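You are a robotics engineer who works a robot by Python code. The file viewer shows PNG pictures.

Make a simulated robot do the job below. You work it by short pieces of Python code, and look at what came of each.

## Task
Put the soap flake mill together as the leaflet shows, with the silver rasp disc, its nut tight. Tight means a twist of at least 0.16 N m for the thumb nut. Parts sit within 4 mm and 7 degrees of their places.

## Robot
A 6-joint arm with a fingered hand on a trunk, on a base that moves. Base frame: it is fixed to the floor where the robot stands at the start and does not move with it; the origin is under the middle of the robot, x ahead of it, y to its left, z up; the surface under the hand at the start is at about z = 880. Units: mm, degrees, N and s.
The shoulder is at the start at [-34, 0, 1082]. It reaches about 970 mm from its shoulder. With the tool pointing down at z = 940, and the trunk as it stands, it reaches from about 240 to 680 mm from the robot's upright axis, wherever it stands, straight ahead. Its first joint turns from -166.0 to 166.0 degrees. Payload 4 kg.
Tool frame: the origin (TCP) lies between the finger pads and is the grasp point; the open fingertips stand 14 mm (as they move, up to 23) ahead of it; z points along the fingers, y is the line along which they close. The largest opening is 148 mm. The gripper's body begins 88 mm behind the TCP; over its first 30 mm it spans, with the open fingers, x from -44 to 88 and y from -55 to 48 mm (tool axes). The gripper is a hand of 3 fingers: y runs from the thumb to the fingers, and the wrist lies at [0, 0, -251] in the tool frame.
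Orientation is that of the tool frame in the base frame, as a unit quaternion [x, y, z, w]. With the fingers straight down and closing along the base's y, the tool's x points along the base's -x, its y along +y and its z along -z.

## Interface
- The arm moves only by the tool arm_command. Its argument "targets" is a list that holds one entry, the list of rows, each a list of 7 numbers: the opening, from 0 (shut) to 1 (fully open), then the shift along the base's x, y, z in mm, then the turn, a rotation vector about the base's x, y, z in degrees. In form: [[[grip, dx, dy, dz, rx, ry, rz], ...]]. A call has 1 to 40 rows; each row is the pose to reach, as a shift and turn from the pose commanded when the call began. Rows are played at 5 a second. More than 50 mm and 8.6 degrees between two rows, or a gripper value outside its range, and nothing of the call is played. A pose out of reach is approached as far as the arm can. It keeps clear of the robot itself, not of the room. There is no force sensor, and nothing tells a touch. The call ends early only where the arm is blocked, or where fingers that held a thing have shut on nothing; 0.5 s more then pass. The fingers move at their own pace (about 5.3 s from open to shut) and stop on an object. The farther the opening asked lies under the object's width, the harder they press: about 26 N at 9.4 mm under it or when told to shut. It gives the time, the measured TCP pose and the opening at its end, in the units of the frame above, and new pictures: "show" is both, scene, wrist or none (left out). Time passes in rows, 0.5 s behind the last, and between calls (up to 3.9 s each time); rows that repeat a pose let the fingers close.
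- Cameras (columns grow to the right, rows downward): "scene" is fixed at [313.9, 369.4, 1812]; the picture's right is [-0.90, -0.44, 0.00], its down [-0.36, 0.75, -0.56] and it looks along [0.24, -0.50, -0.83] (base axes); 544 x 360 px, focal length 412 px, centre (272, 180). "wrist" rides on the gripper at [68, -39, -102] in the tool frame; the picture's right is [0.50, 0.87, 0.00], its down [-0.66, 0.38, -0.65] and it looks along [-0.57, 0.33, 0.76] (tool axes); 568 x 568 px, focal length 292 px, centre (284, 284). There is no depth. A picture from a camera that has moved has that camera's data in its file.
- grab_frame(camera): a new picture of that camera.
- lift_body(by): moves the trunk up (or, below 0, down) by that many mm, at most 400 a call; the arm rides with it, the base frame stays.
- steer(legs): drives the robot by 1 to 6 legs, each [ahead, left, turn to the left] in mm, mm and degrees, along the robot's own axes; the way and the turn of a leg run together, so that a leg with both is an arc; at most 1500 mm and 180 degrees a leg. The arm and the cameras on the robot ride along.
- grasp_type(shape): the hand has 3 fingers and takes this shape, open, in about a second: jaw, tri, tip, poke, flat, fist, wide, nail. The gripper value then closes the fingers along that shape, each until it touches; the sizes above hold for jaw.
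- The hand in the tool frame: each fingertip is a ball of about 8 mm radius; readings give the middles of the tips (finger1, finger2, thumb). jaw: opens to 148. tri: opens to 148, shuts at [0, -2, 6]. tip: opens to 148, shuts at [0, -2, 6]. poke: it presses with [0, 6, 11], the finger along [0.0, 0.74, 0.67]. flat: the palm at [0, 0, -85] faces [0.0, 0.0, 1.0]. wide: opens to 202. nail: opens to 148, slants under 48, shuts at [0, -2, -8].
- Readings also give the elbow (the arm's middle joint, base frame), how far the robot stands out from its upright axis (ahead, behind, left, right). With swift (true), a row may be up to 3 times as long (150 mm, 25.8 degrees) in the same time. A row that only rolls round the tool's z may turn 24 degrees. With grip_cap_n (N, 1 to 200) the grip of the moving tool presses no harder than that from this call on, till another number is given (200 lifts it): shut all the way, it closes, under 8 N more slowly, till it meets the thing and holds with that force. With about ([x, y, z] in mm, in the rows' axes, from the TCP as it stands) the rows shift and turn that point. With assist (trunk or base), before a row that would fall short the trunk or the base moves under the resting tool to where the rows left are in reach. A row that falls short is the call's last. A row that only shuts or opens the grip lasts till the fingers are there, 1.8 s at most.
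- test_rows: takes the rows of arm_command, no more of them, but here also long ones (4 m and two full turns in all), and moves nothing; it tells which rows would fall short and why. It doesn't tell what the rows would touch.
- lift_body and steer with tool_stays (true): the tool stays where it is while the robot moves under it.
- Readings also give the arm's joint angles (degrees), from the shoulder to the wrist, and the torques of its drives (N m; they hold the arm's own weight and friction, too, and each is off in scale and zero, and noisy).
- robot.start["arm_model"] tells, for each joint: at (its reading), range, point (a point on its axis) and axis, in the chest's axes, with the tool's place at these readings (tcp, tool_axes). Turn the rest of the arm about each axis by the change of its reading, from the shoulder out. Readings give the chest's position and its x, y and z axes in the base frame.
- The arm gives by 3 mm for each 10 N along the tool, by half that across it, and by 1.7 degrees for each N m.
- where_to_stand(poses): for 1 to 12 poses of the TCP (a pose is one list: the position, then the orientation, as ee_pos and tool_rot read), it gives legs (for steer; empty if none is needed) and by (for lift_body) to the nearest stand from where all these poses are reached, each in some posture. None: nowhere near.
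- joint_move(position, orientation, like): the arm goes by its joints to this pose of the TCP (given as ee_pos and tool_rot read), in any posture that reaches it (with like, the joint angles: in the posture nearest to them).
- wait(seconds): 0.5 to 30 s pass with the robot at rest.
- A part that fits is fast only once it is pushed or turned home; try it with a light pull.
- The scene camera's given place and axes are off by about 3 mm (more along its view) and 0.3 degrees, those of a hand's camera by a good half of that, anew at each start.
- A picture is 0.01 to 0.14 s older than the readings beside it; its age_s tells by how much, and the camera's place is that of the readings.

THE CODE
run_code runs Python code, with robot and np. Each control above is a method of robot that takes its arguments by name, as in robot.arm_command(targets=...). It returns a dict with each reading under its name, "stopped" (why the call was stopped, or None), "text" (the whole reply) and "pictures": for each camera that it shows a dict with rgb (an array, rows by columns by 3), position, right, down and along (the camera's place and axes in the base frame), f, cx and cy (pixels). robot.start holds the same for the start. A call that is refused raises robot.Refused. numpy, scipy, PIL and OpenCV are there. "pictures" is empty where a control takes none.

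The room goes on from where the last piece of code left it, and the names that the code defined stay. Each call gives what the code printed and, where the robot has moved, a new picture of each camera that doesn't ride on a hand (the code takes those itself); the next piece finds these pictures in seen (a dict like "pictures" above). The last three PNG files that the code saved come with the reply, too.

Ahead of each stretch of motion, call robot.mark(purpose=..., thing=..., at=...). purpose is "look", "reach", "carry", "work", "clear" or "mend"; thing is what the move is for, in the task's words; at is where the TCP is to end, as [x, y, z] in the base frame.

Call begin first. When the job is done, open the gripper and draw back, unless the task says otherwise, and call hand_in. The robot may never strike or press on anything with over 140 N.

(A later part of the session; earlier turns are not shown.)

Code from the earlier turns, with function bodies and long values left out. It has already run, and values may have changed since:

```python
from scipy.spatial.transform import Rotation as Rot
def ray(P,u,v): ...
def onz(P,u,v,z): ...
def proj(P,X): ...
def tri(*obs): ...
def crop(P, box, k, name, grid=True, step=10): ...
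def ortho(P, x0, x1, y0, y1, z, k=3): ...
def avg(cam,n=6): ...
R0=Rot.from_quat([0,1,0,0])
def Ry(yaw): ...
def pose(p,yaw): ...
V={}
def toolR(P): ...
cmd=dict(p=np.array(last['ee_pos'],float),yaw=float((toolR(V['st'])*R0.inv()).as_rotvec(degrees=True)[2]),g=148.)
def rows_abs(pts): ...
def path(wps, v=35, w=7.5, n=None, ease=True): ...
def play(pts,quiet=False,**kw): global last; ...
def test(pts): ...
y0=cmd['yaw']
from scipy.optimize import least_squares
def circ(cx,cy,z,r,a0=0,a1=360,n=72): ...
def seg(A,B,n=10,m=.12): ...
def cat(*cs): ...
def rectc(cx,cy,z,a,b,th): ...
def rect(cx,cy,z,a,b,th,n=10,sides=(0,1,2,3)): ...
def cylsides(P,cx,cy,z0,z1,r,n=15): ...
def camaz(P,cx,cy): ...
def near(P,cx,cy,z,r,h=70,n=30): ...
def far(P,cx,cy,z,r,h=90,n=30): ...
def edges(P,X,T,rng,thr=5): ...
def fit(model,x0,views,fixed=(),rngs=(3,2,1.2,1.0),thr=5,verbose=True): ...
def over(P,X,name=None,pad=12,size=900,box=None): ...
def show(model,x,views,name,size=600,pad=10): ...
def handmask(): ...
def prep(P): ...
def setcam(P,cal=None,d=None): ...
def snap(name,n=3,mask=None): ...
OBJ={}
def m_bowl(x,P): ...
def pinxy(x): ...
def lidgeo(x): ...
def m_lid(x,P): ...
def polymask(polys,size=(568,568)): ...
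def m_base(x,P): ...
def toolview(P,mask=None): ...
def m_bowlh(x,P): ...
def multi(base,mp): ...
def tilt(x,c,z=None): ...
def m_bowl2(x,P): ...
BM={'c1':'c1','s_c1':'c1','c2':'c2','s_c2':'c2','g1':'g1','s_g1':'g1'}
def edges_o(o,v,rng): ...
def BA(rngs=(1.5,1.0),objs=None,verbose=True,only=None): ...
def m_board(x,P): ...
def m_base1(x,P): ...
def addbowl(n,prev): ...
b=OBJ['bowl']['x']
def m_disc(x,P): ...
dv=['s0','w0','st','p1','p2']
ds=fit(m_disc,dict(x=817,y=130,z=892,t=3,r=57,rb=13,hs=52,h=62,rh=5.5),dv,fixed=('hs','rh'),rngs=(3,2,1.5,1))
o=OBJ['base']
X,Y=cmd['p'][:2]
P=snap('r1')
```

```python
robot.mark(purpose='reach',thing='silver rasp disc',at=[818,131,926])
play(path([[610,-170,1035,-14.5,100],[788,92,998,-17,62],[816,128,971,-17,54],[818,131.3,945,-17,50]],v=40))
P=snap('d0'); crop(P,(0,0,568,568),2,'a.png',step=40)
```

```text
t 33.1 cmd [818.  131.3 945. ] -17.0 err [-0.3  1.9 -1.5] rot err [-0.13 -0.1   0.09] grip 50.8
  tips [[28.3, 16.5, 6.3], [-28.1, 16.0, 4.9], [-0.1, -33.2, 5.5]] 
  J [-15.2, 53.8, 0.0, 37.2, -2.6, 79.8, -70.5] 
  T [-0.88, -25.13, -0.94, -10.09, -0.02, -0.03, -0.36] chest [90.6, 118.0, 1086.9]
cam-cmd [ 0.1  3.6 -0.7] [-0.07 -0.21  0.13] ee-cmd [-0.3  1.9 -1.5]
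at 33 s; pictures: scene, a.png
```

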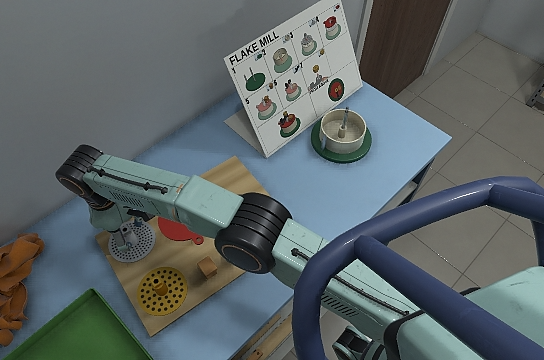

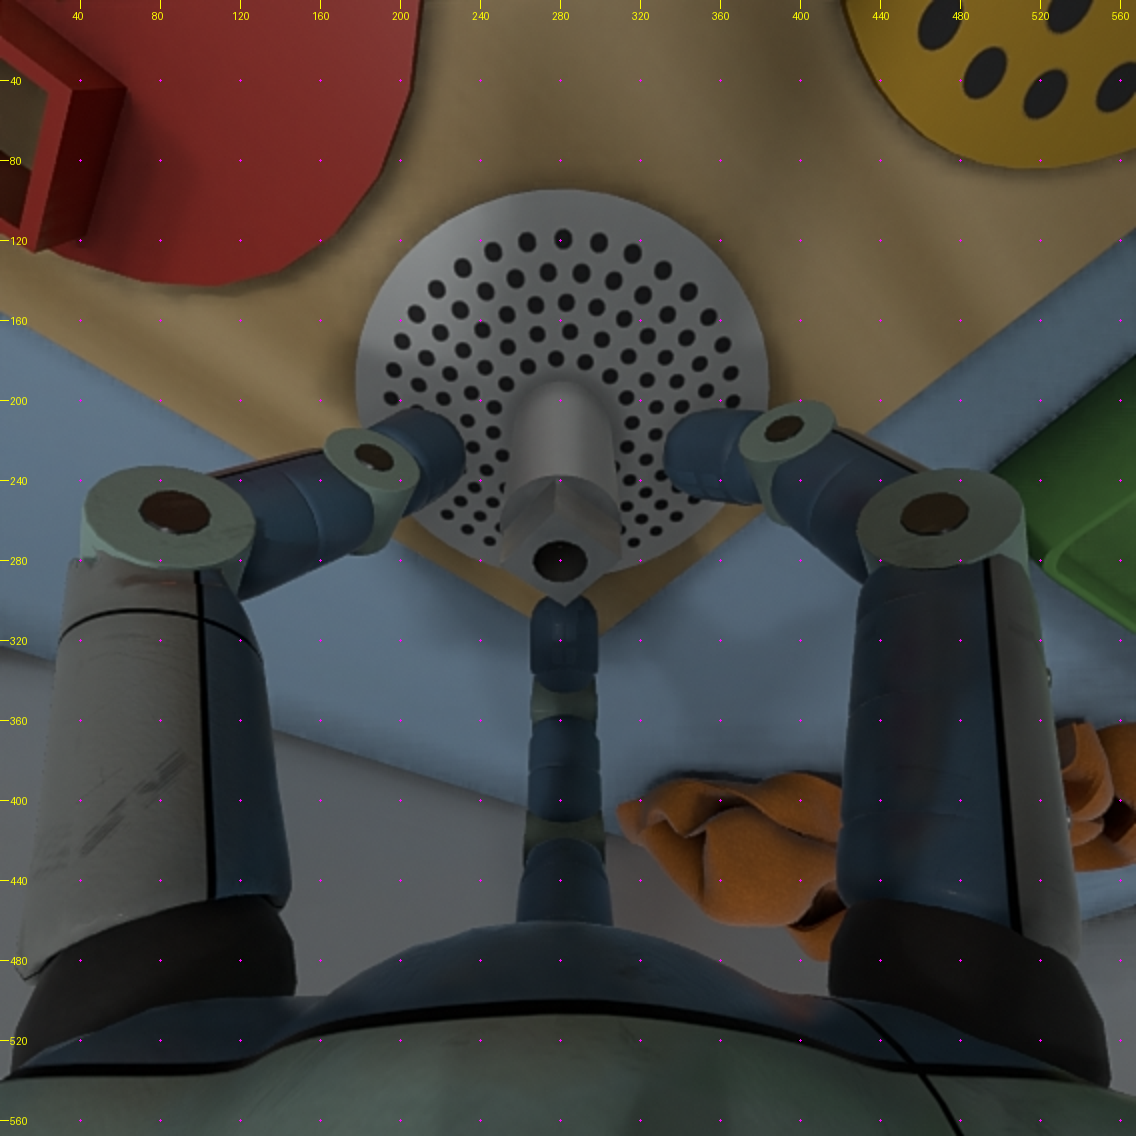

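```python
from scipy import ndimage as ndi
def blobs(P,box=(0,0,568,568),lo=12,hi=400):
    g=P['rgb'].astype(float).mean(2); bg=ndi.grey_closing(g,size=(17,17)); d=(bg-g)/np.maximum(bg,1)
    L,n=ndi.label(d>.4); out=[]
    for i,sl in enumerate(ndi.find_objects(L)):
        m=L==i+1; A=m.sum(); h,w=sl[0].stop-sl[0].start,sl[1].stop-sl[1].start
        if A<lo or A>hi or A/(h*w)<.62 or max(h,w)/min(h,w)>1.9: continue
        mm=ndi.binary_dilation(m); cy,cx=ndi.center_of_mass(np.clip(d-.1,0,None)*mm)
        if box[0]<cx<box[2] and box[1]<cy<box[3]: out.append((cx+.5,cy+.5))
    return np.array(out)
P=V['d0']; P['name']='d0'
OBJ['disc']['views'].append('d0'); OBJ['disc']['masks']={'d0':polymask([[(150,205),(225,200),(238,225),(225,255),(190,285),(150,285)],[(330,205),(420,195),(420,285),(380,262),(330,250)],[(248,250),(265,250),(262,300),(248,300)],[(297,250),(315,250),(315,300),(297,300)]])}
OBJ['disc']['x']=fit(m_disc,OBJ['disc']['x'],['d0'],fixed=('hs','z','t'),rngs=(4,3,2,1)); OBJ['disc']['fixed']=('hs',)
OBJ['lid']['x'].update(ib=31.5,ob=38); OBJ['lid']['views'].append('d0'); OBJ['lid']['masks']['d0']=polymask([[(0,105),(50,105),(50,135),(0,135)]])
OBJ['board']['views'].append('d0'); OBJ['board']['masks']['d0']=~polymask([[(0,145),(110,205),(110,228),(0,170)],[(440,205),(568,105),(568,130),(450,220)],[(200,262),(260,295),(260,315),(200,285)],[(305,305),(370,260),(375,275),(305,325)]])
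BA(rngs=(2,1.5,1),only=['disc','lid'])
D=OBJ['disc']['x']; bl=blobs(P,(185,100,380,285)); Xs=np.array([onz(P,u,v,D['z']+D['t']) for u,v in bl])-[D['x'],D['y'],0]
rr_=np.hypot(Xs[:,0],Xs[:,1]); aa=np.degrees(np.arctan2(Xs[:,1],Xs[:,0]))%360
for lo,hi in [(15,24),(24,31),(31,38),(38,44),(44,52)]:
    m=(rr_>lo)&(rr_<=hi); i=np.argsort(aa[m]); print(rr_[m][i].round(1),aa[m][i].round(1))
crop(P,(235,180,325,310),9,'a.png'); show(m_lid,OBJ['lid']['x'],['d0','g1','p2'],'b.png'); show(m_disc,D,['d0'],'c.png',size=1000)
```

```text
{'x': 818.02, 'y': 131.62, 'z': 891.69, 't': 3.64, 'r': 56.48, 'rb': 13.47, 'hs': 52, 'h': 61.83, 'rh': 5.58} [(83, 0.14)]
disc/s0:108:0.25 bc2/st:2:1.13 silver/st:2:0.64 
wrist [-1.   -0.81  0.75 -0.12 -0.06 -0.18] sd [1.19 1.22 1.34 0.04 0.04 0.05] scene [ 0.41  1.98  5.23  0.2  -0.1   0.26]
c3 [ 0.26 -0.14  0.14  0.01 -0.03 -0.  ] [-0.88  0.54  5.89]
c4 [-0.15  0.49  0.22  0.03  0.01  0.02] [-0.6   0.1   5.62]
c5 [-0.02 -0.39  0.77  0.02 -0.01  0.  ] [-0.57  0.23  1.3 ]
c6 [ 0.48 -0.07 -0.22  0.01 -0.   -0.  ] [-0.79  1.15  2.53]
d0 [ 0.07 -0.15  0.04 -0.    0.01 -0.01] [-0.01  2.61 -1.08]
disc {'x': 818.22, 'y': 131.52, 'z': 891.82, 't': 3.32, 'r': 56.58, 'rb': 13.47, 'hs': 52, 'h': 61.72, 'rh': 5.57}
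lid {'x': 739.69, 'y': 23.39, 'z': 896.62, 't': 4.53, 'r': 63.23, 'rh': 14.71, 'a': -27.27, 'dc': 35.94, 'de': 76, 're': 13.23, 'zc': 913.85, 'ia': 27.58, 'ib': 31.37, 'oa': 33.97, 'ob': 38.04}
[19.5 19.5 19.6 19.6 19.7 19.7 19.7 19.7 19.7 19.6 19.7] [ 85.3 107.9 130.5 153.1 175.5 197.9 220.2 242.6 265.  287.5 309.9]
[26.4 26.4 26.5 26.5 26.5 26.6 26.6 26.6 26.7 26.6 26.6 26.6 26.6 26.7
 26.5] [ 62.7  80.7  98.9 117.  135.  153.  170.9 188.9 206.8 224.7 242.6 260.5
 278.6 296.6 314.6]
[33.3 33.3 33.2 33.4 33.4 33.4 33.4 33.5 33.5 33.5 33.5 33.5 33.5 33.5
 33.5 33.5 33.4 33.4] [ 49.9  62.7  75.2 114.3 127.3 140.  152.9 165.7 178.5 191.3 204.2 217.1
 229.8 242.6 255.5 268.2 319.7 332.6]
[40.2 40.1 40.2 40.3 40.3 40.3 40.3 40.4 40.4 40.4 40.4 40.4 40.4 40.3
 40.4 40.4 40.3 40.3] [ 51.4  62.7 119.1 130.4 141.7 152.9 164.1 175.4 186.6 197.8 209.  220.2
 231.4 242.6 253.8 265.1 321.4 332.6]
[47.2 47.1 47.1 47.2 47.1 47.2 47.2 47.2 47.2 47.2 47.3 47.3 47.3 47.3
 47.3 47.3 47.3 47.3 47.3 47.3 47.3 47.2 47.2 47.2] [ 42.6  52.7  62.7  72.1 112.9 122.9 132.8 142.9 152.9 162.8 172.8 182.8
 192.7 202.8 212.7 222.6 232.7 242.6 252.6 262.7 272.6 322.7 332.6 342.6]
at 33 s; pictures: a.png, b.png, c.png
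```

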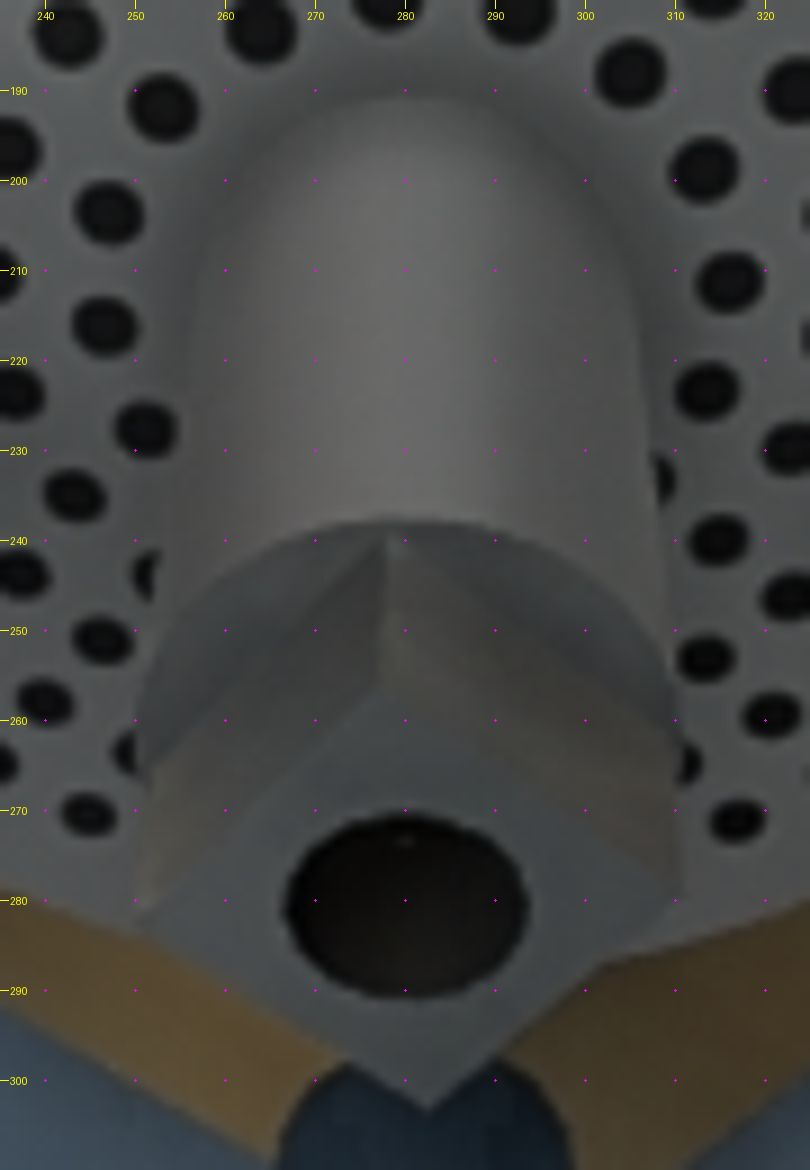

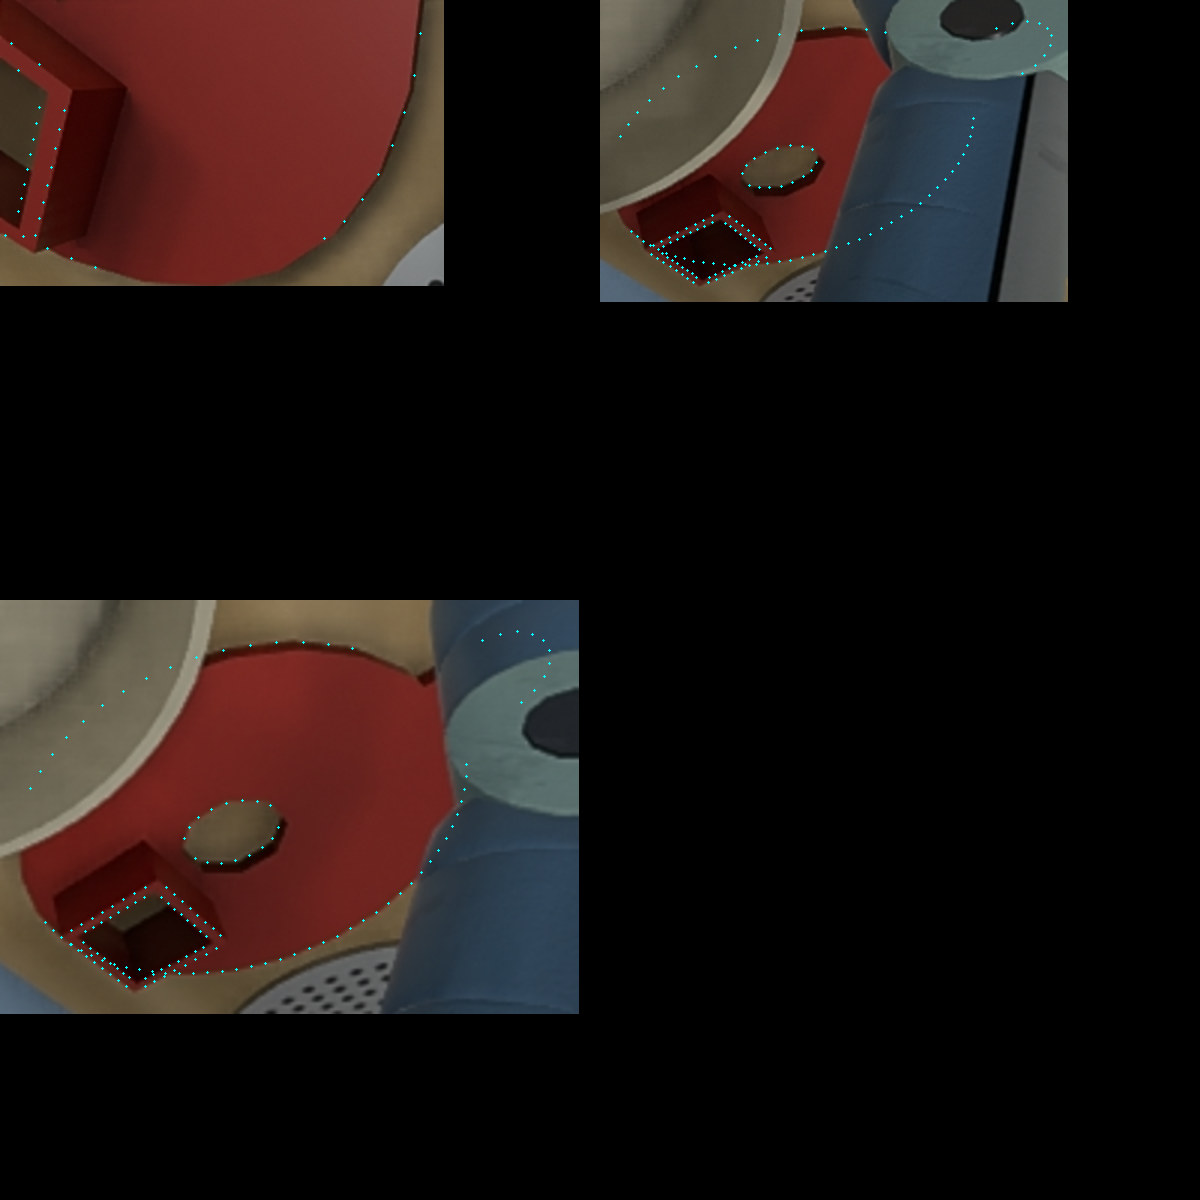

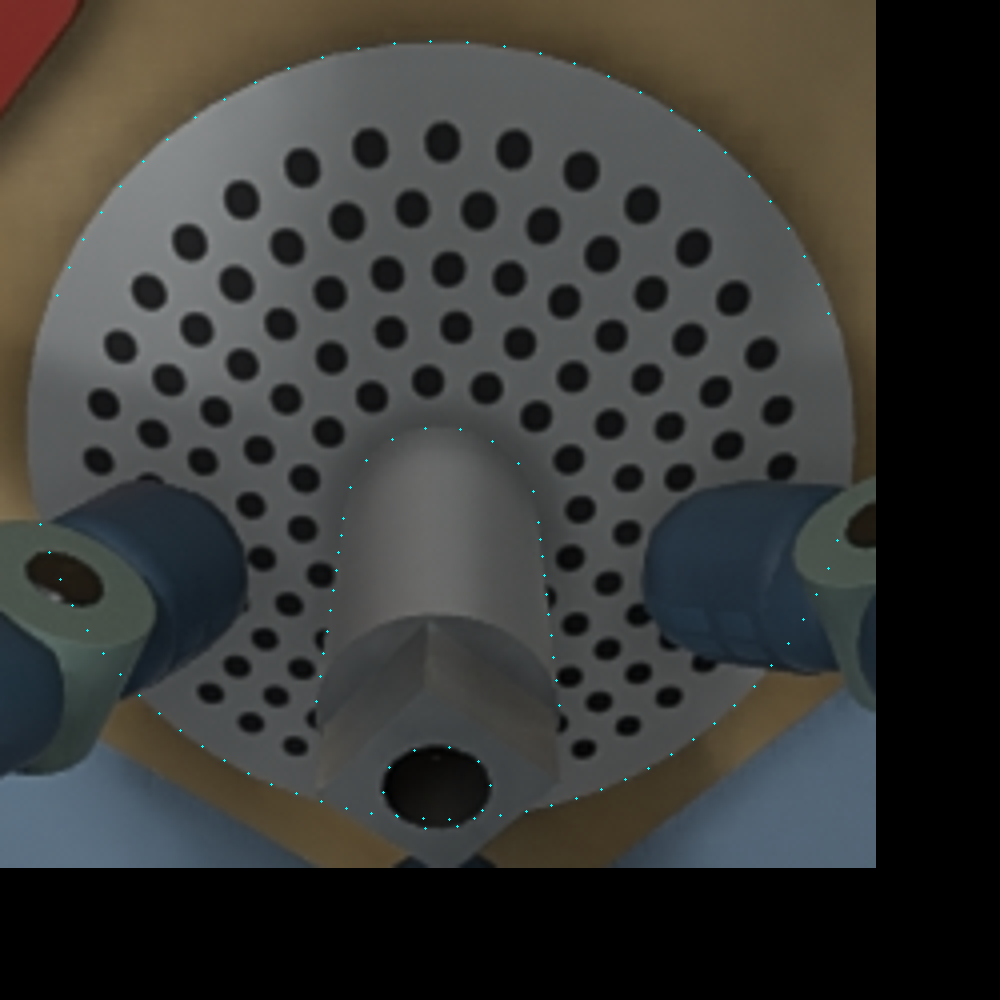

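```python
print([onz(V['d0'],u,v,D['z']+D['h']).round(1) for u,v in [(250,282),(311,279),(282.5,303.5),(277.5,256)]])
X,Y=817.0,129.9
play([[817.6,130.7,941,-17,46],[817.2,130.1,934,-17,41],[X,Y,929,-17,36],[X,Y,927,-17,32],[X,Y,927,-17,15],[X,Y,927,-17,15]],grip_cap_n=18)
P=snap('d1'); crop(P,(0,0,568,568),2,'a.png',step=40)
DOTS=np.array([[r*np.cos(2*np.pi*i/n),r*np.sin(2*np.pi*i/n),0] for r,n in zip((19.6,26.5,33.4,40.3,47.2),(16,20,28,32,36)) for i in range(n)])
def discpose(P,x0,a0):
    # pose of the disc's top face centre from its dots and the bore at the hub's top
    bl=blobs(P); x=np.array([*x0,0,0,a0],float)
    def W(x,L): return (Rot.from_rotvec(np.radians([x[3],x[4],0]))*Rot.from_euler('z',x[5],degrees=True)).apply(L)+x[:3]
    for thr in (7,5,3,1.5,.8,.6):
        uv=proj(P,W(x,DOTS)); dd=np.linalg.norm(bl[:,None]-uv[None],axis=2); j=dd.argmin(1); ok=dd.min(1)<thr
        Hc,Ht=circ(0,0,58.4,5.55,n=24); e,n,k=edges(P,W(x,Hc),Ht,2.5); k&=thr<2
        s=least_squares(lambda x:np.r_[(proj(P,W(x,DOTS[j[ok]]))-bl[ok]).ravel(),((proj(P,W(x,Hc))-e)*n).sum(1)[k]],x,loss='soft_l1',f_scale=.3); x=s.x
    print('disc',x.round(2),'n',ok.sum(),'rms',np.sqrt(np.mean(s.fun**2)).round(2)); return x
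discpose(V['d0'],[818.2,131.5,895.1],-27.3); dp=discpose(V['d1'],[818.2,131.5,895.1],-27.3)
dh=discpose(toolview(V['d1']),[1,0,-31],-10.3)
```

```text
[array([821.5, 119.5, 953.5]), array([814.1, 143.5, 953.5]), array([830.5, 135.4, 953.5]), array([806. , 127.7, 953.5])]
t 35.2 cmd [817.  129.9 927. ] -17.0 err [0.3 0.  0. ] rot err [-0.13 -0.1   0.09] grip 32.1
  tips [[15.1, 8.5, 2.9], [-15.4, 9.1, 3.5], [-0.2, -19.0, 2.7]] 
  J [-14.9, 53.8, 0.0, 40.0, -2.6, 77.0, -70.6] 
  T [-1.26, -25.77, -0.72, -10.85, -0.07, 0.02, -0.25] chest [90.8, 118.0, 1086.9]
cam-cmd [0.5 0.3 0.4] [-0.1  -0.28  0.03] ee-cmd [0.3 0.  0. ]
disc [ 8.1814e+02  1.3144e+02  8.9515e+02 -6.0000e-02 -3.0000e-02 -2.7310e+01] n 85 rms 0.08
disc [ 8.1823e+02  1.2768e+02  8.9526e+02 -7.0000e-02  1.0000e-01 -2.8890e+01] n 68 rms 0.12
disc [  1.36  -2.01 -31.97  -0.05   0.29 -11.96] n 68 rms 0.11
at 35 s; pictures: scene, a.png
```

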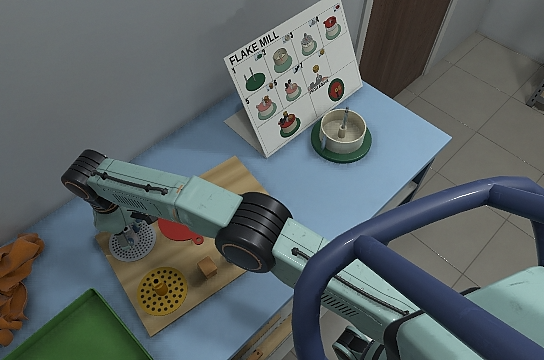

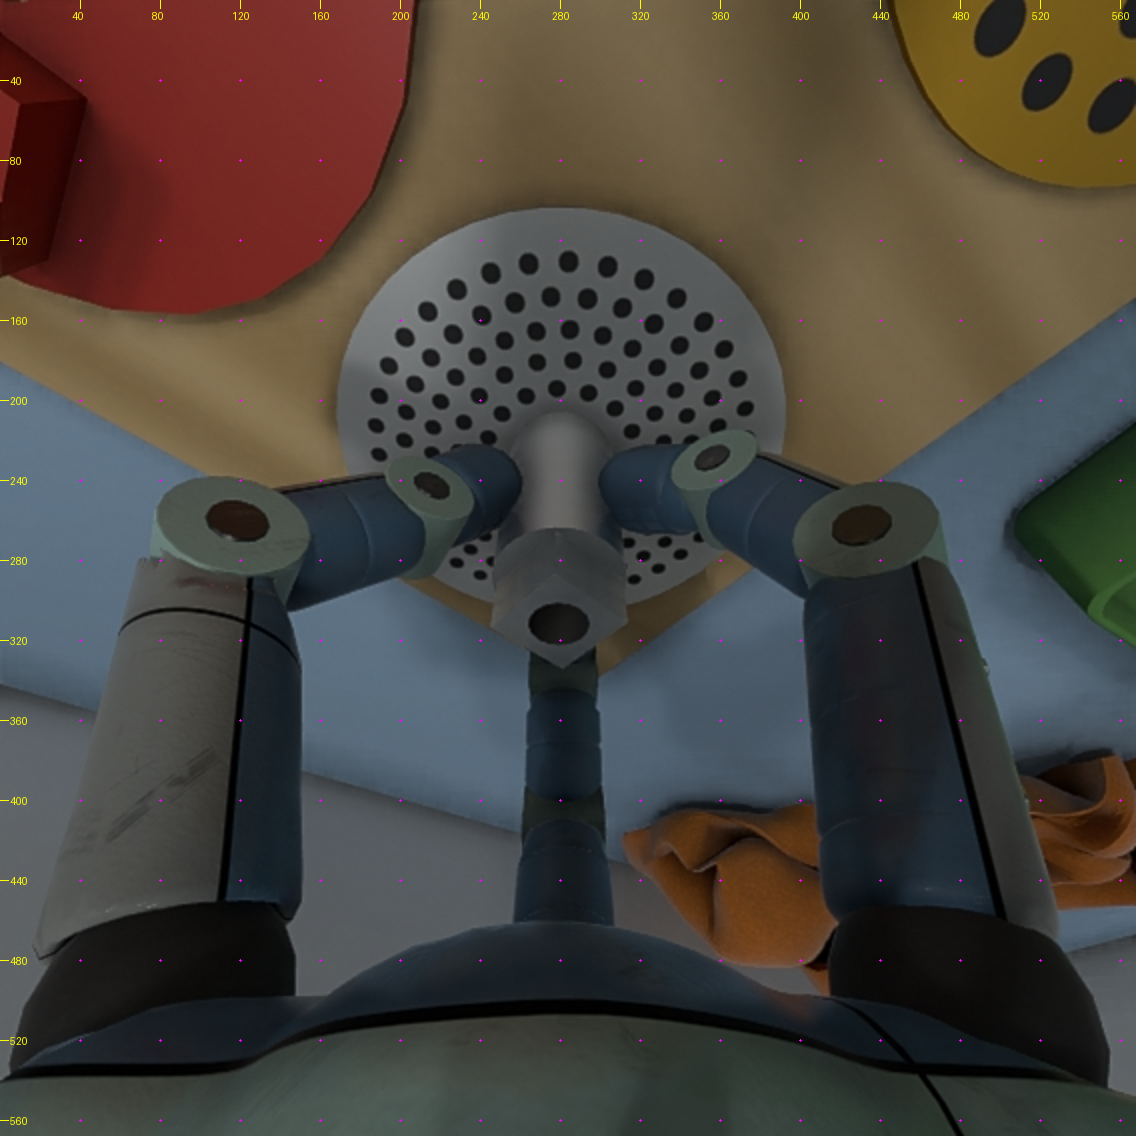

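```python
np.set_printoptions(suppress=True)
robot.mark(purpose='carry',thing='silver rasp disc',at=[474.4,-401,970])
play(path([[815,128,955,-17,15],[745,30,1020,-16,15],[560,-260,1075,-13,15],[477,-397,1076,-11,15],[474.4,-401.1,1056,-11,15]],v=38))
P=snap('d2'); crop(P,(0,0,568,568),2,'a.png',step=40)
dh=discpose(toolview(P),dh[:3],dh[5])
```

```text
t 39.9 cmd [ 474.4 -401.1 1056. ] -11.0 err [-1.8  1.7 -0.1] rot err [-0.13 -0.1  -0.25] grip 32.6
  tips [[15.5, 9.1, 2.7], [-15.4, 9.1, 3.5], [-0.2, -19.0, 2.7]] 
  J [45.5, 34.3, 0.0, 60.6, 6.9, 78.5, -138.0] 
  T [1.18, -21.76, -0.91, -10.72, -0.16, -0.05, -0.22] chest [90.7, 117.9, 1086.9]
cam-cmd [0.2 2.8 0.2] [-0.06 -0.2  -0.26] ee-cmd [-1.8  1.7 -0.1]
disc [  1.28  -1.65 -31.9    0.06   0.34 -11.5 ] n 66 rms 0.09
at 40 s; pictures: scene, a.png
```

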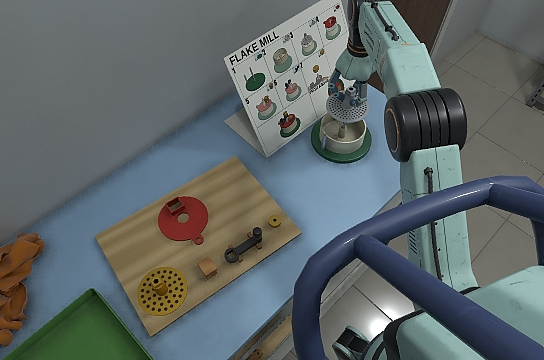

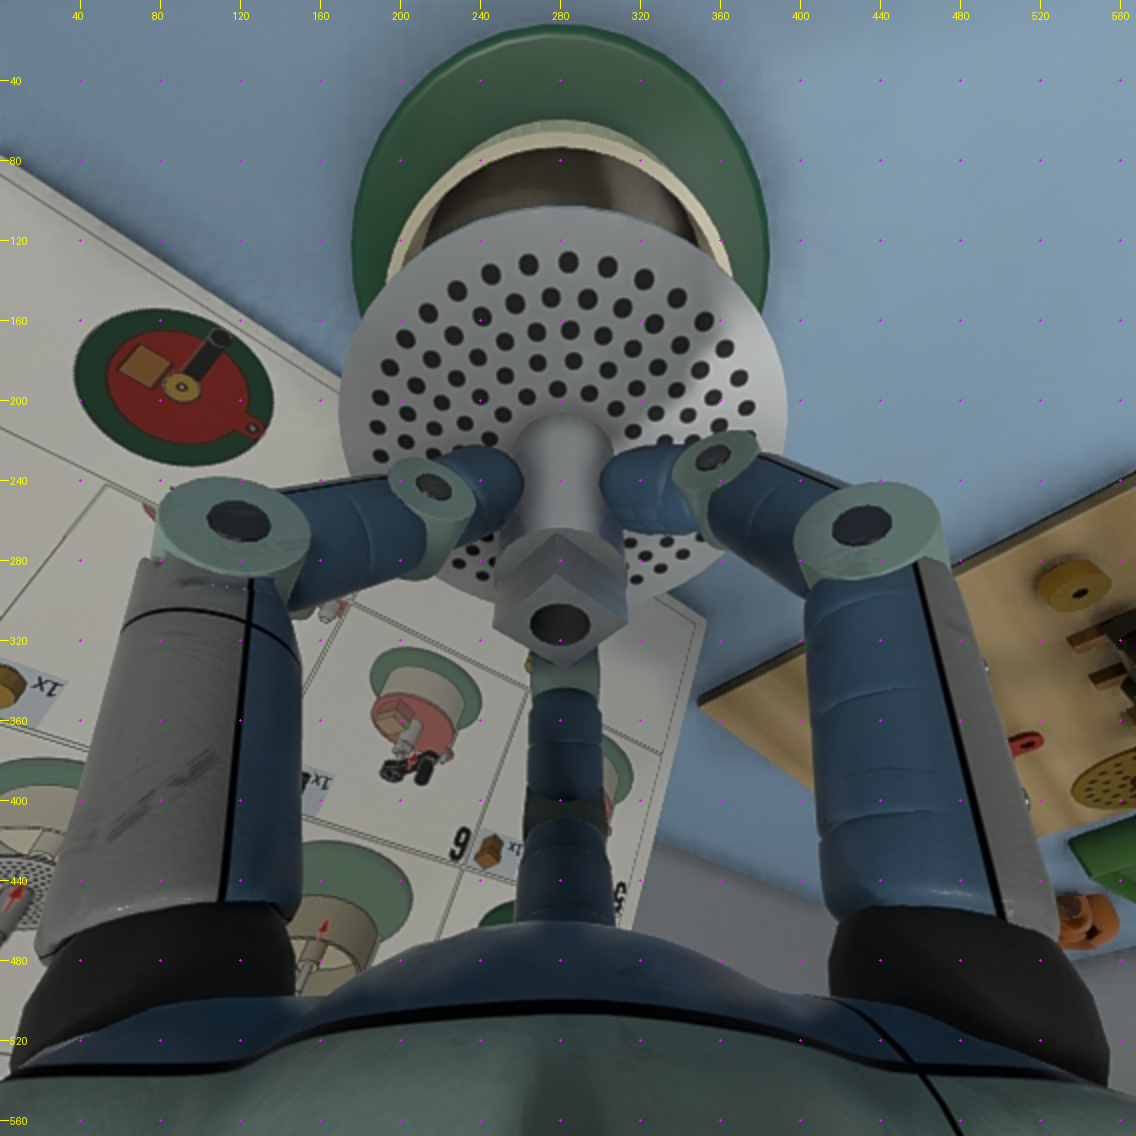

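```python
b=OBJ['bowl']['x']; BM.update(r1='f',s_r1='f',d2='f'); b.update(x_f=474.7,y_f=-403.1,z_f=943,rx_f=0,ry_f=0); OBJ['bowl']['fixed']=('rx_f','ry_f')
OBJ['bowl']['views']+=['r1','s_r1','d2']
MD=polymask([[(0,165),(172,165),(200,120),(245,100),(320,100),(362,120),(392,165),(568,165),(568,568),(0,568)]])
OBJ['bowl']['masks']={'d2':MD,'r1':polymask([[(256,152),(280,152),(278,230),(254,230)]])}
OBJ['base']['views']+=['r1','d2']; OBJ['base']['masks']['d2']=MD
OBJ['base']['masks']['r1']=polymask([[(170,168),(255,140),(250,260),(170,260)],[(284,140),(370,175),(350,210),(330,215),(335,260),(284,260)],[(250,100),(290,100),(290,178),(250,178)],[(250,230),(290,230),(290,260),(250,260)]])
OBJ['board']['views']+=['r1','d2']; OBJ['board']['masks']['r1']=~polymask([[(352,348),(465,288),(465,300),(432,412),(352,360)]]); OBJ['board']['masks']['d2']=~polymask([[(350,344),(400,318),(403,398),(350,357)],[(480,275),(568,228),(568,250),(480,295)]])
BA(rngs=(2,1.5,1),only=['base'])
print({k:round(b[k+'_f'],2) for k in 'xyz'})
B=OBJ['base']['x']
def world(P,Xt): return P['tcp']+P['R']@R0.as_matrix().T@np.array(Xt)
def discoff(n):
    P=V[n]; x=discpose(P,world(P,dh[:3]),dh[5]+cmd['yaw']); bot=x[:3]+Rot.from_rotvec(np.radians([x[3],x[4],0])).apply([0,0,-3.4])
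    print('bottom',bot.round(2),'offset',(np.array([B['x'],B['y']])-bot[:2]).round(2)); return np.array([B['x'],B['y']])-bot[:2]
off=discoff('d2')
```

```text
disc/s0:107:0.25 bc2/st:2:1.14 silver/st:2:0.64 
wrist [-0.93 -0.74  0.77 -0.13 -0.05 -0.17] sd [1.18 1.21 1.34 0.03 0.04 0.04] scene [ 0.56  1.75  5.44  0.22 -0.09  0.26]
c5 [-0.01 -0.31  0.73  0.02 -0.01  0.  ] [-0.56  0.31  1.26]
c6 [ 0.49  0.04 -0.1   0.02 -0.   -0.  ] [-0.78  1.26  2.64]
r1 [ 0.19 -0.22 -0.07  0.   -0.02 -0.02] [-0.73  1.36  0.49]
d0 [ 0.03 -0.15  0.09 -0.01  0.01 -0.01] [-0.05  2.61 -1.03]
d2 [-0.29 -0.31  0.19  0.01  0.01 -0.01] [-1.08  1.95  0.26]
base {'x': 474.73, 'y': -402.81, 'z': 894.81, 'r': 87.1, 'z0': 881.79, 'zt': 1015.11, 'rp': 4.95, 'rt': 3.9, 'd': 76.22, 'a': 66.97, 'zp': 960.11, 'rq': 4.79, 'x0': 482.24, 'y0': -313.94, 'a0': 70.87, 'x1': 478.49, 'y1': -357.6, 'a1': 70.5, 'zs': 999.14, 'rf': 2.88, 'bv': 2.9, 'r2': 87.83}
{'x': 474.77, 'y': -402.48, 'z': 944.08}
disc [ 474.27 -400.98 1024.34    0.06    0.19  -22.77] n 66 rms 0.1
bottom [ 474.26 -400.97 1020.94] offset [ 0.48 -1.84]
at 40 s; pictures: none, as the robot has not moved
```

```python
X,Y=474.8,-402.7
play([[X,Y,z,-11,15] for z in (1055,1053,1049,1044,1039,1036.5)])
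P=snap('d3')
def like(n,prev,objs):
    for o in objs:
        OBJ[o]['views'].append(n)
        if prev in OBJ[o].get('masks',{}): OBJ[o]['masks'][n]=OBJ[o]['masks'][prev]
    if 'bowl' in objs: BM[n]='f'
def locate(n,objs,rngs=(4,3,2,1.2,1)):
    P=V[n]; P['name']=n
    for rng in rngs:
        E={o:edges_o(o,n,rng) for o in objs}
        def res(d):
            setcam(P,None,d); out=[d/[1,1,.6,.05,.05,.05]]
            for o,(e,nn,ok) in E.items():
                r=((proj(P,OBJ[o]['m'](OBJ[o]['x'],P)[0])-e)*nn).sum(1)[ok]; c=.3*rng; out.append(np.sign(r)*c*np.sqrt(np.log1p((r/c)**2))/.8)
            return np.concatenate(out)
        s=least_squares(res,P['d']); P['d']=s.x; setcam(P)
    print(n,'d',P['d'].round(2),'tcp-cmd',(P['tcp']-P['cmd'][0]).round(2),'n',len(s.fun)-6,'med',(np.median(np.abs(s.fun[6:]))*.8).round(2))
like('d3','d2',['base','bowl','board']); locate('d3',['base','bowl','board']); off=discoff('d3')
```

```text
t 41.3 cmd [ 474.8 -402.7 1036.5] -11.0 err [-1.   0.4  0.3] rot err [-0.13 -0.1  -0.25] grip 32.6
  tips [[15.5, 9.1, 2.7], [-15.4, 9.1, 3.5], [-0.2, -19.0, 2.7]] 
  J [45.3, 35.3, 0.0, 62.0, 6.9, 76.0, -138.1] 
  T [1.69, -21.72, -0.97, -10.94, -0.08, -0.03, -0.3] chest [90.7, 117.9, 1086.9]
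cam-cmd [ 1.2  1.1 -0.2] [-0.02 -0.18 -0.21] ee-cmd [-1.   0.4  0.3]
d3 d [-0.56 -0.11  0.6   0.    0.    0.  ] tcp-cmd [-0.48  0.62  0.66] n 97 med 0.12
disc [ 475.28 -403.91 1005.24    0.02    0.17  -22.74] n 66 rms 0.11
bottom [ 475.27 -403.91 1001.84] offset [-0.53  1.1 ]
at 41 s; pictures: scene
```

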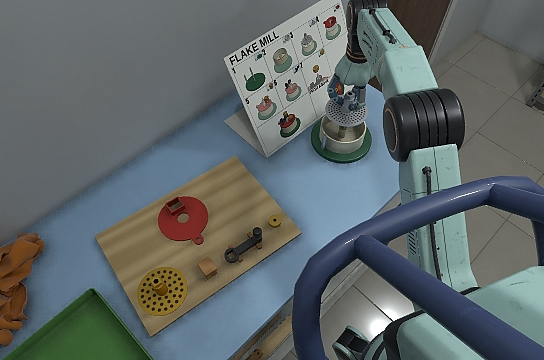

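```python
X,Y=474.27,-401.55
play([[X,Y,z,-11,15] for z in (1036.2,1035.6,1035,1034,1033,1031.5,1029.5)])
P=snap('d4'); like('d4','d2',['base','bowl','board']); locate('d4',['base','bowl','board']); off=discoff('d4')
```

```text
t 43.0 cmd [ 474.3 -401.6 1029.5] -11.0 err [-1.1 -0.1  2.2] rot err [-0.13 -0.1  -0.25] grip 32.6
  tips [[15.5, 9.1, 2.7], [-15.4, 9.1, 3.5], [-0.2, -19.0, 2.7]] 
  J [45.2, 35.3, 0.0, 62.9, 6.9, 75.0, -138.2] 
  T [1.36, -21.28, -0.79, -10.71, -0.03, -0.12, -0.3] chest [90.7, 117.9, 1086.9]
cam-cmd [0.8 0.1 1. ] [-0.04 -0.16 -0.26] ee-cmd [-1.1 -0.1  2.2]
d4 d [-0.1  -0.17  0.16 -0.   -0.    0.  ] tcp-cmd [-0.24 -0.15  1.75] n 96 med 0.11
disc [ 474.84 -403.43  999.32    0.2     0.43  -22.76] n 66 rms 0.09
bottom [ 474.81 -403.42  995.92] offset [-0.08  0.6 ]
at 43 s; pictures: scene
```

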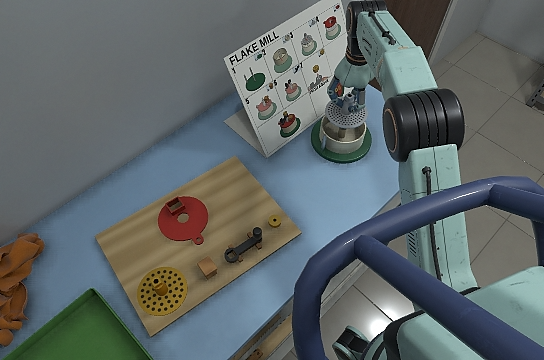

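```python
play(path([[474.3,-401.3,969.3,-11,15]],v=10))
P=snap('d5'); crop(P,(0,0,568,568),2,'a.png',step=40)
```

```text
t 44.9 cmd [ 474.3 -401.3  969.3] -11.0 err [-1.9 -0.4  2.1] rot err [-0.13 -0.1  -0.25] grip 32.7
  tips [[15.5, 9.1, 2.7], [-15.4, 9.1, 3.5], [-0.2, -19.0, 2.7]] 
  J [44.5, 37.6, 0.0, 68.7, 7.2, 66.9, -138.6] 
  T [1.77, -19.86, -0.76, -8.6, -0.06, -0.07, -0.32] chest [90.6, 118.1, 1087.0]
cam-cmd [0.2 0.2 2.1] [-0.09 -0.14 -0.31] ee-cmd [-1.9 -0.4  2.1]
at 45 s; pictures: scene, a.png
```

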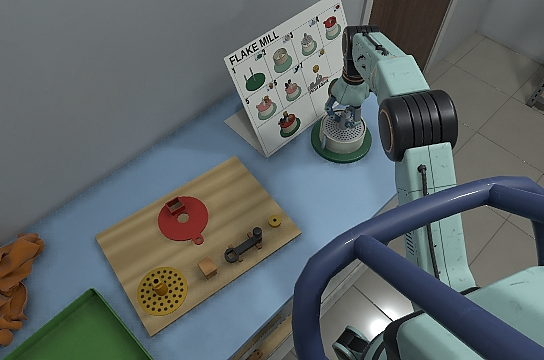

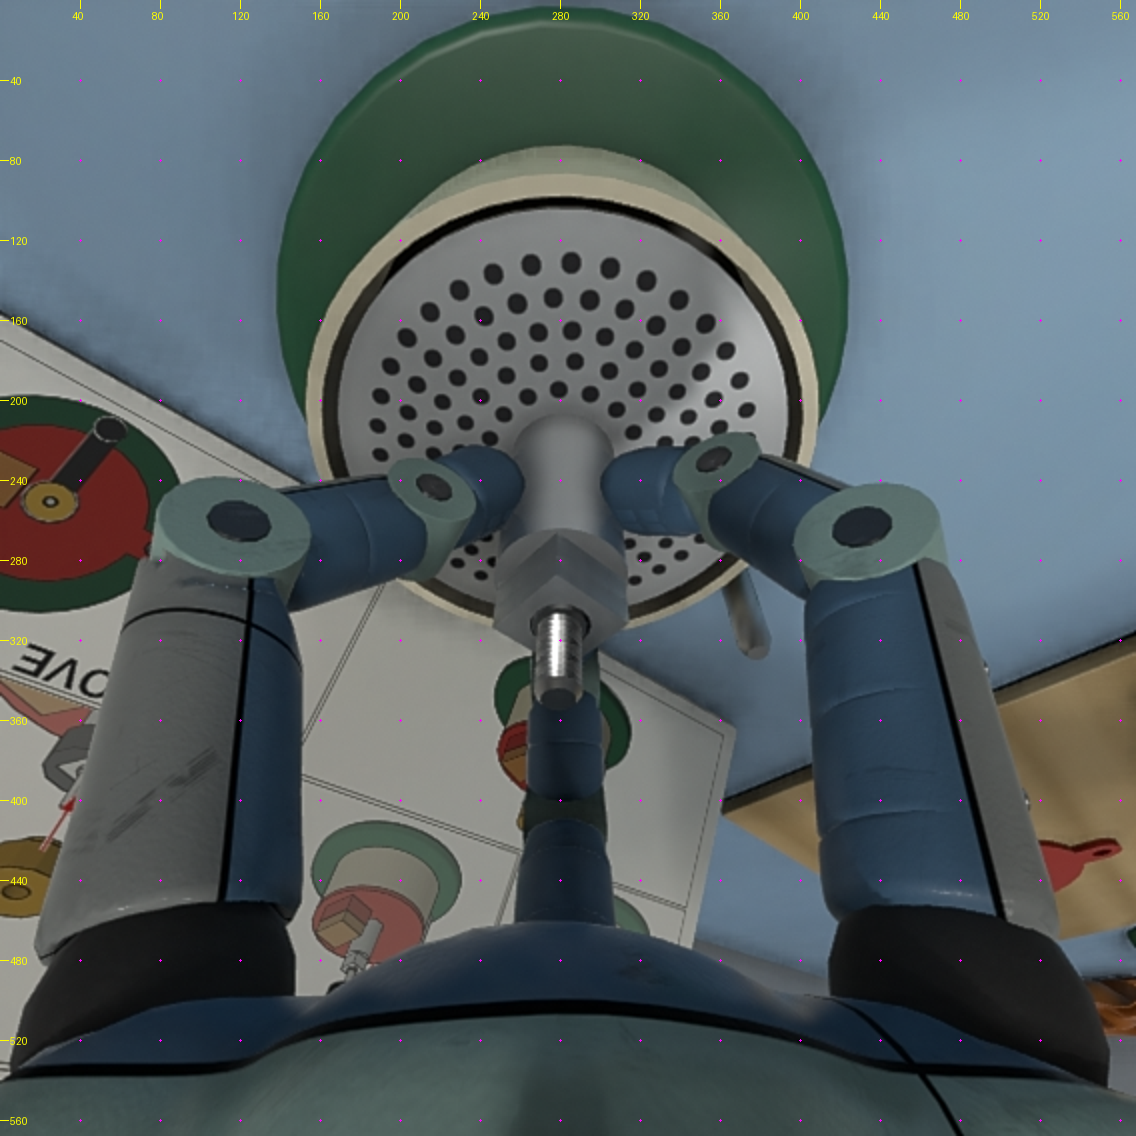

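```python
X,Y=cmd['p'][:2]
robot.mark(purpose='clear',thing='silver rasp disc',at=[478,-396,1040])
play([[X,Y,970.5,-11,36],[X,Y,971,-11,44],[X,Y,971,-11,50],[X,Y,972,-11,54],[X,Y,982,-11,56],[X,Y,1002,-11,56],[X,Y,1025,-11,56],[X+3,Y+5,1040,-12,56]])
P=snap('r2'); crop(P,(0,0,568,568),2,'a.png',step=40)
robot.mark(purpose='reach',thing='lid',at=[767.3,10.8,911])
play(path([[610,-190,1030,-35,56],[752,-5,965,-56,56],[767.3,10.8,934,-57.3,56]],v=40))
P=snap('l0'); crop(P,(0,0,568,568),2,'b.png',step=40)
```

```text
t 47.8 cmd [ 477.3 -396.3 1040. ] -12.0 err [-1.   0.6 -0.8] rot err [-0.24 -0.09 -0.06] grip 56.8
  tips [[30.8, 18.1, 5.8], [-31.8, 18.0, 6.1], [-0.2, -37.1, 5.8]] 
  J [44.8, 34.3, 0.0, 63.1, 6.8, 75.8, -136.8] 
  T [1.26, -20.65, -0.81, -11.14, -0.09, 0.07, -0.28] chest [90.7, 117.9, 1086.9]
cam-cmd [-0.4  1.2  0. ] [-0.03 -0.25 -0.07] ee-cmd [-1.   0.6 -0.8]
t 51.4 cmd [767.3  10.8 934. ] -57.3 err [ 1.3  1.9 -0.1] rot err [-0.05  0.16  0.17] grip 56.8
  tips [[30.8, 18.1, 5.8], [-31.8, 18.0, 6.1], [-0.2, -37.1, 5.8]] 
  J [-4.3, 43.2, 0.0, 59.5, -0.8, 68.0, -41.2] 
  T [-0.25, -23.34, -0.65, -9.78, 0.0, -0.02, -0.32] chest [90.8, 118.0, 1086.9]
cam-cmd [ 2.2  2.6 -0.3] [-0.08  0.04  0.17] ee-cmd [ 1.3  1.9 -0.1]
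at 51 s; pictures: scene, a.png, b.png
```

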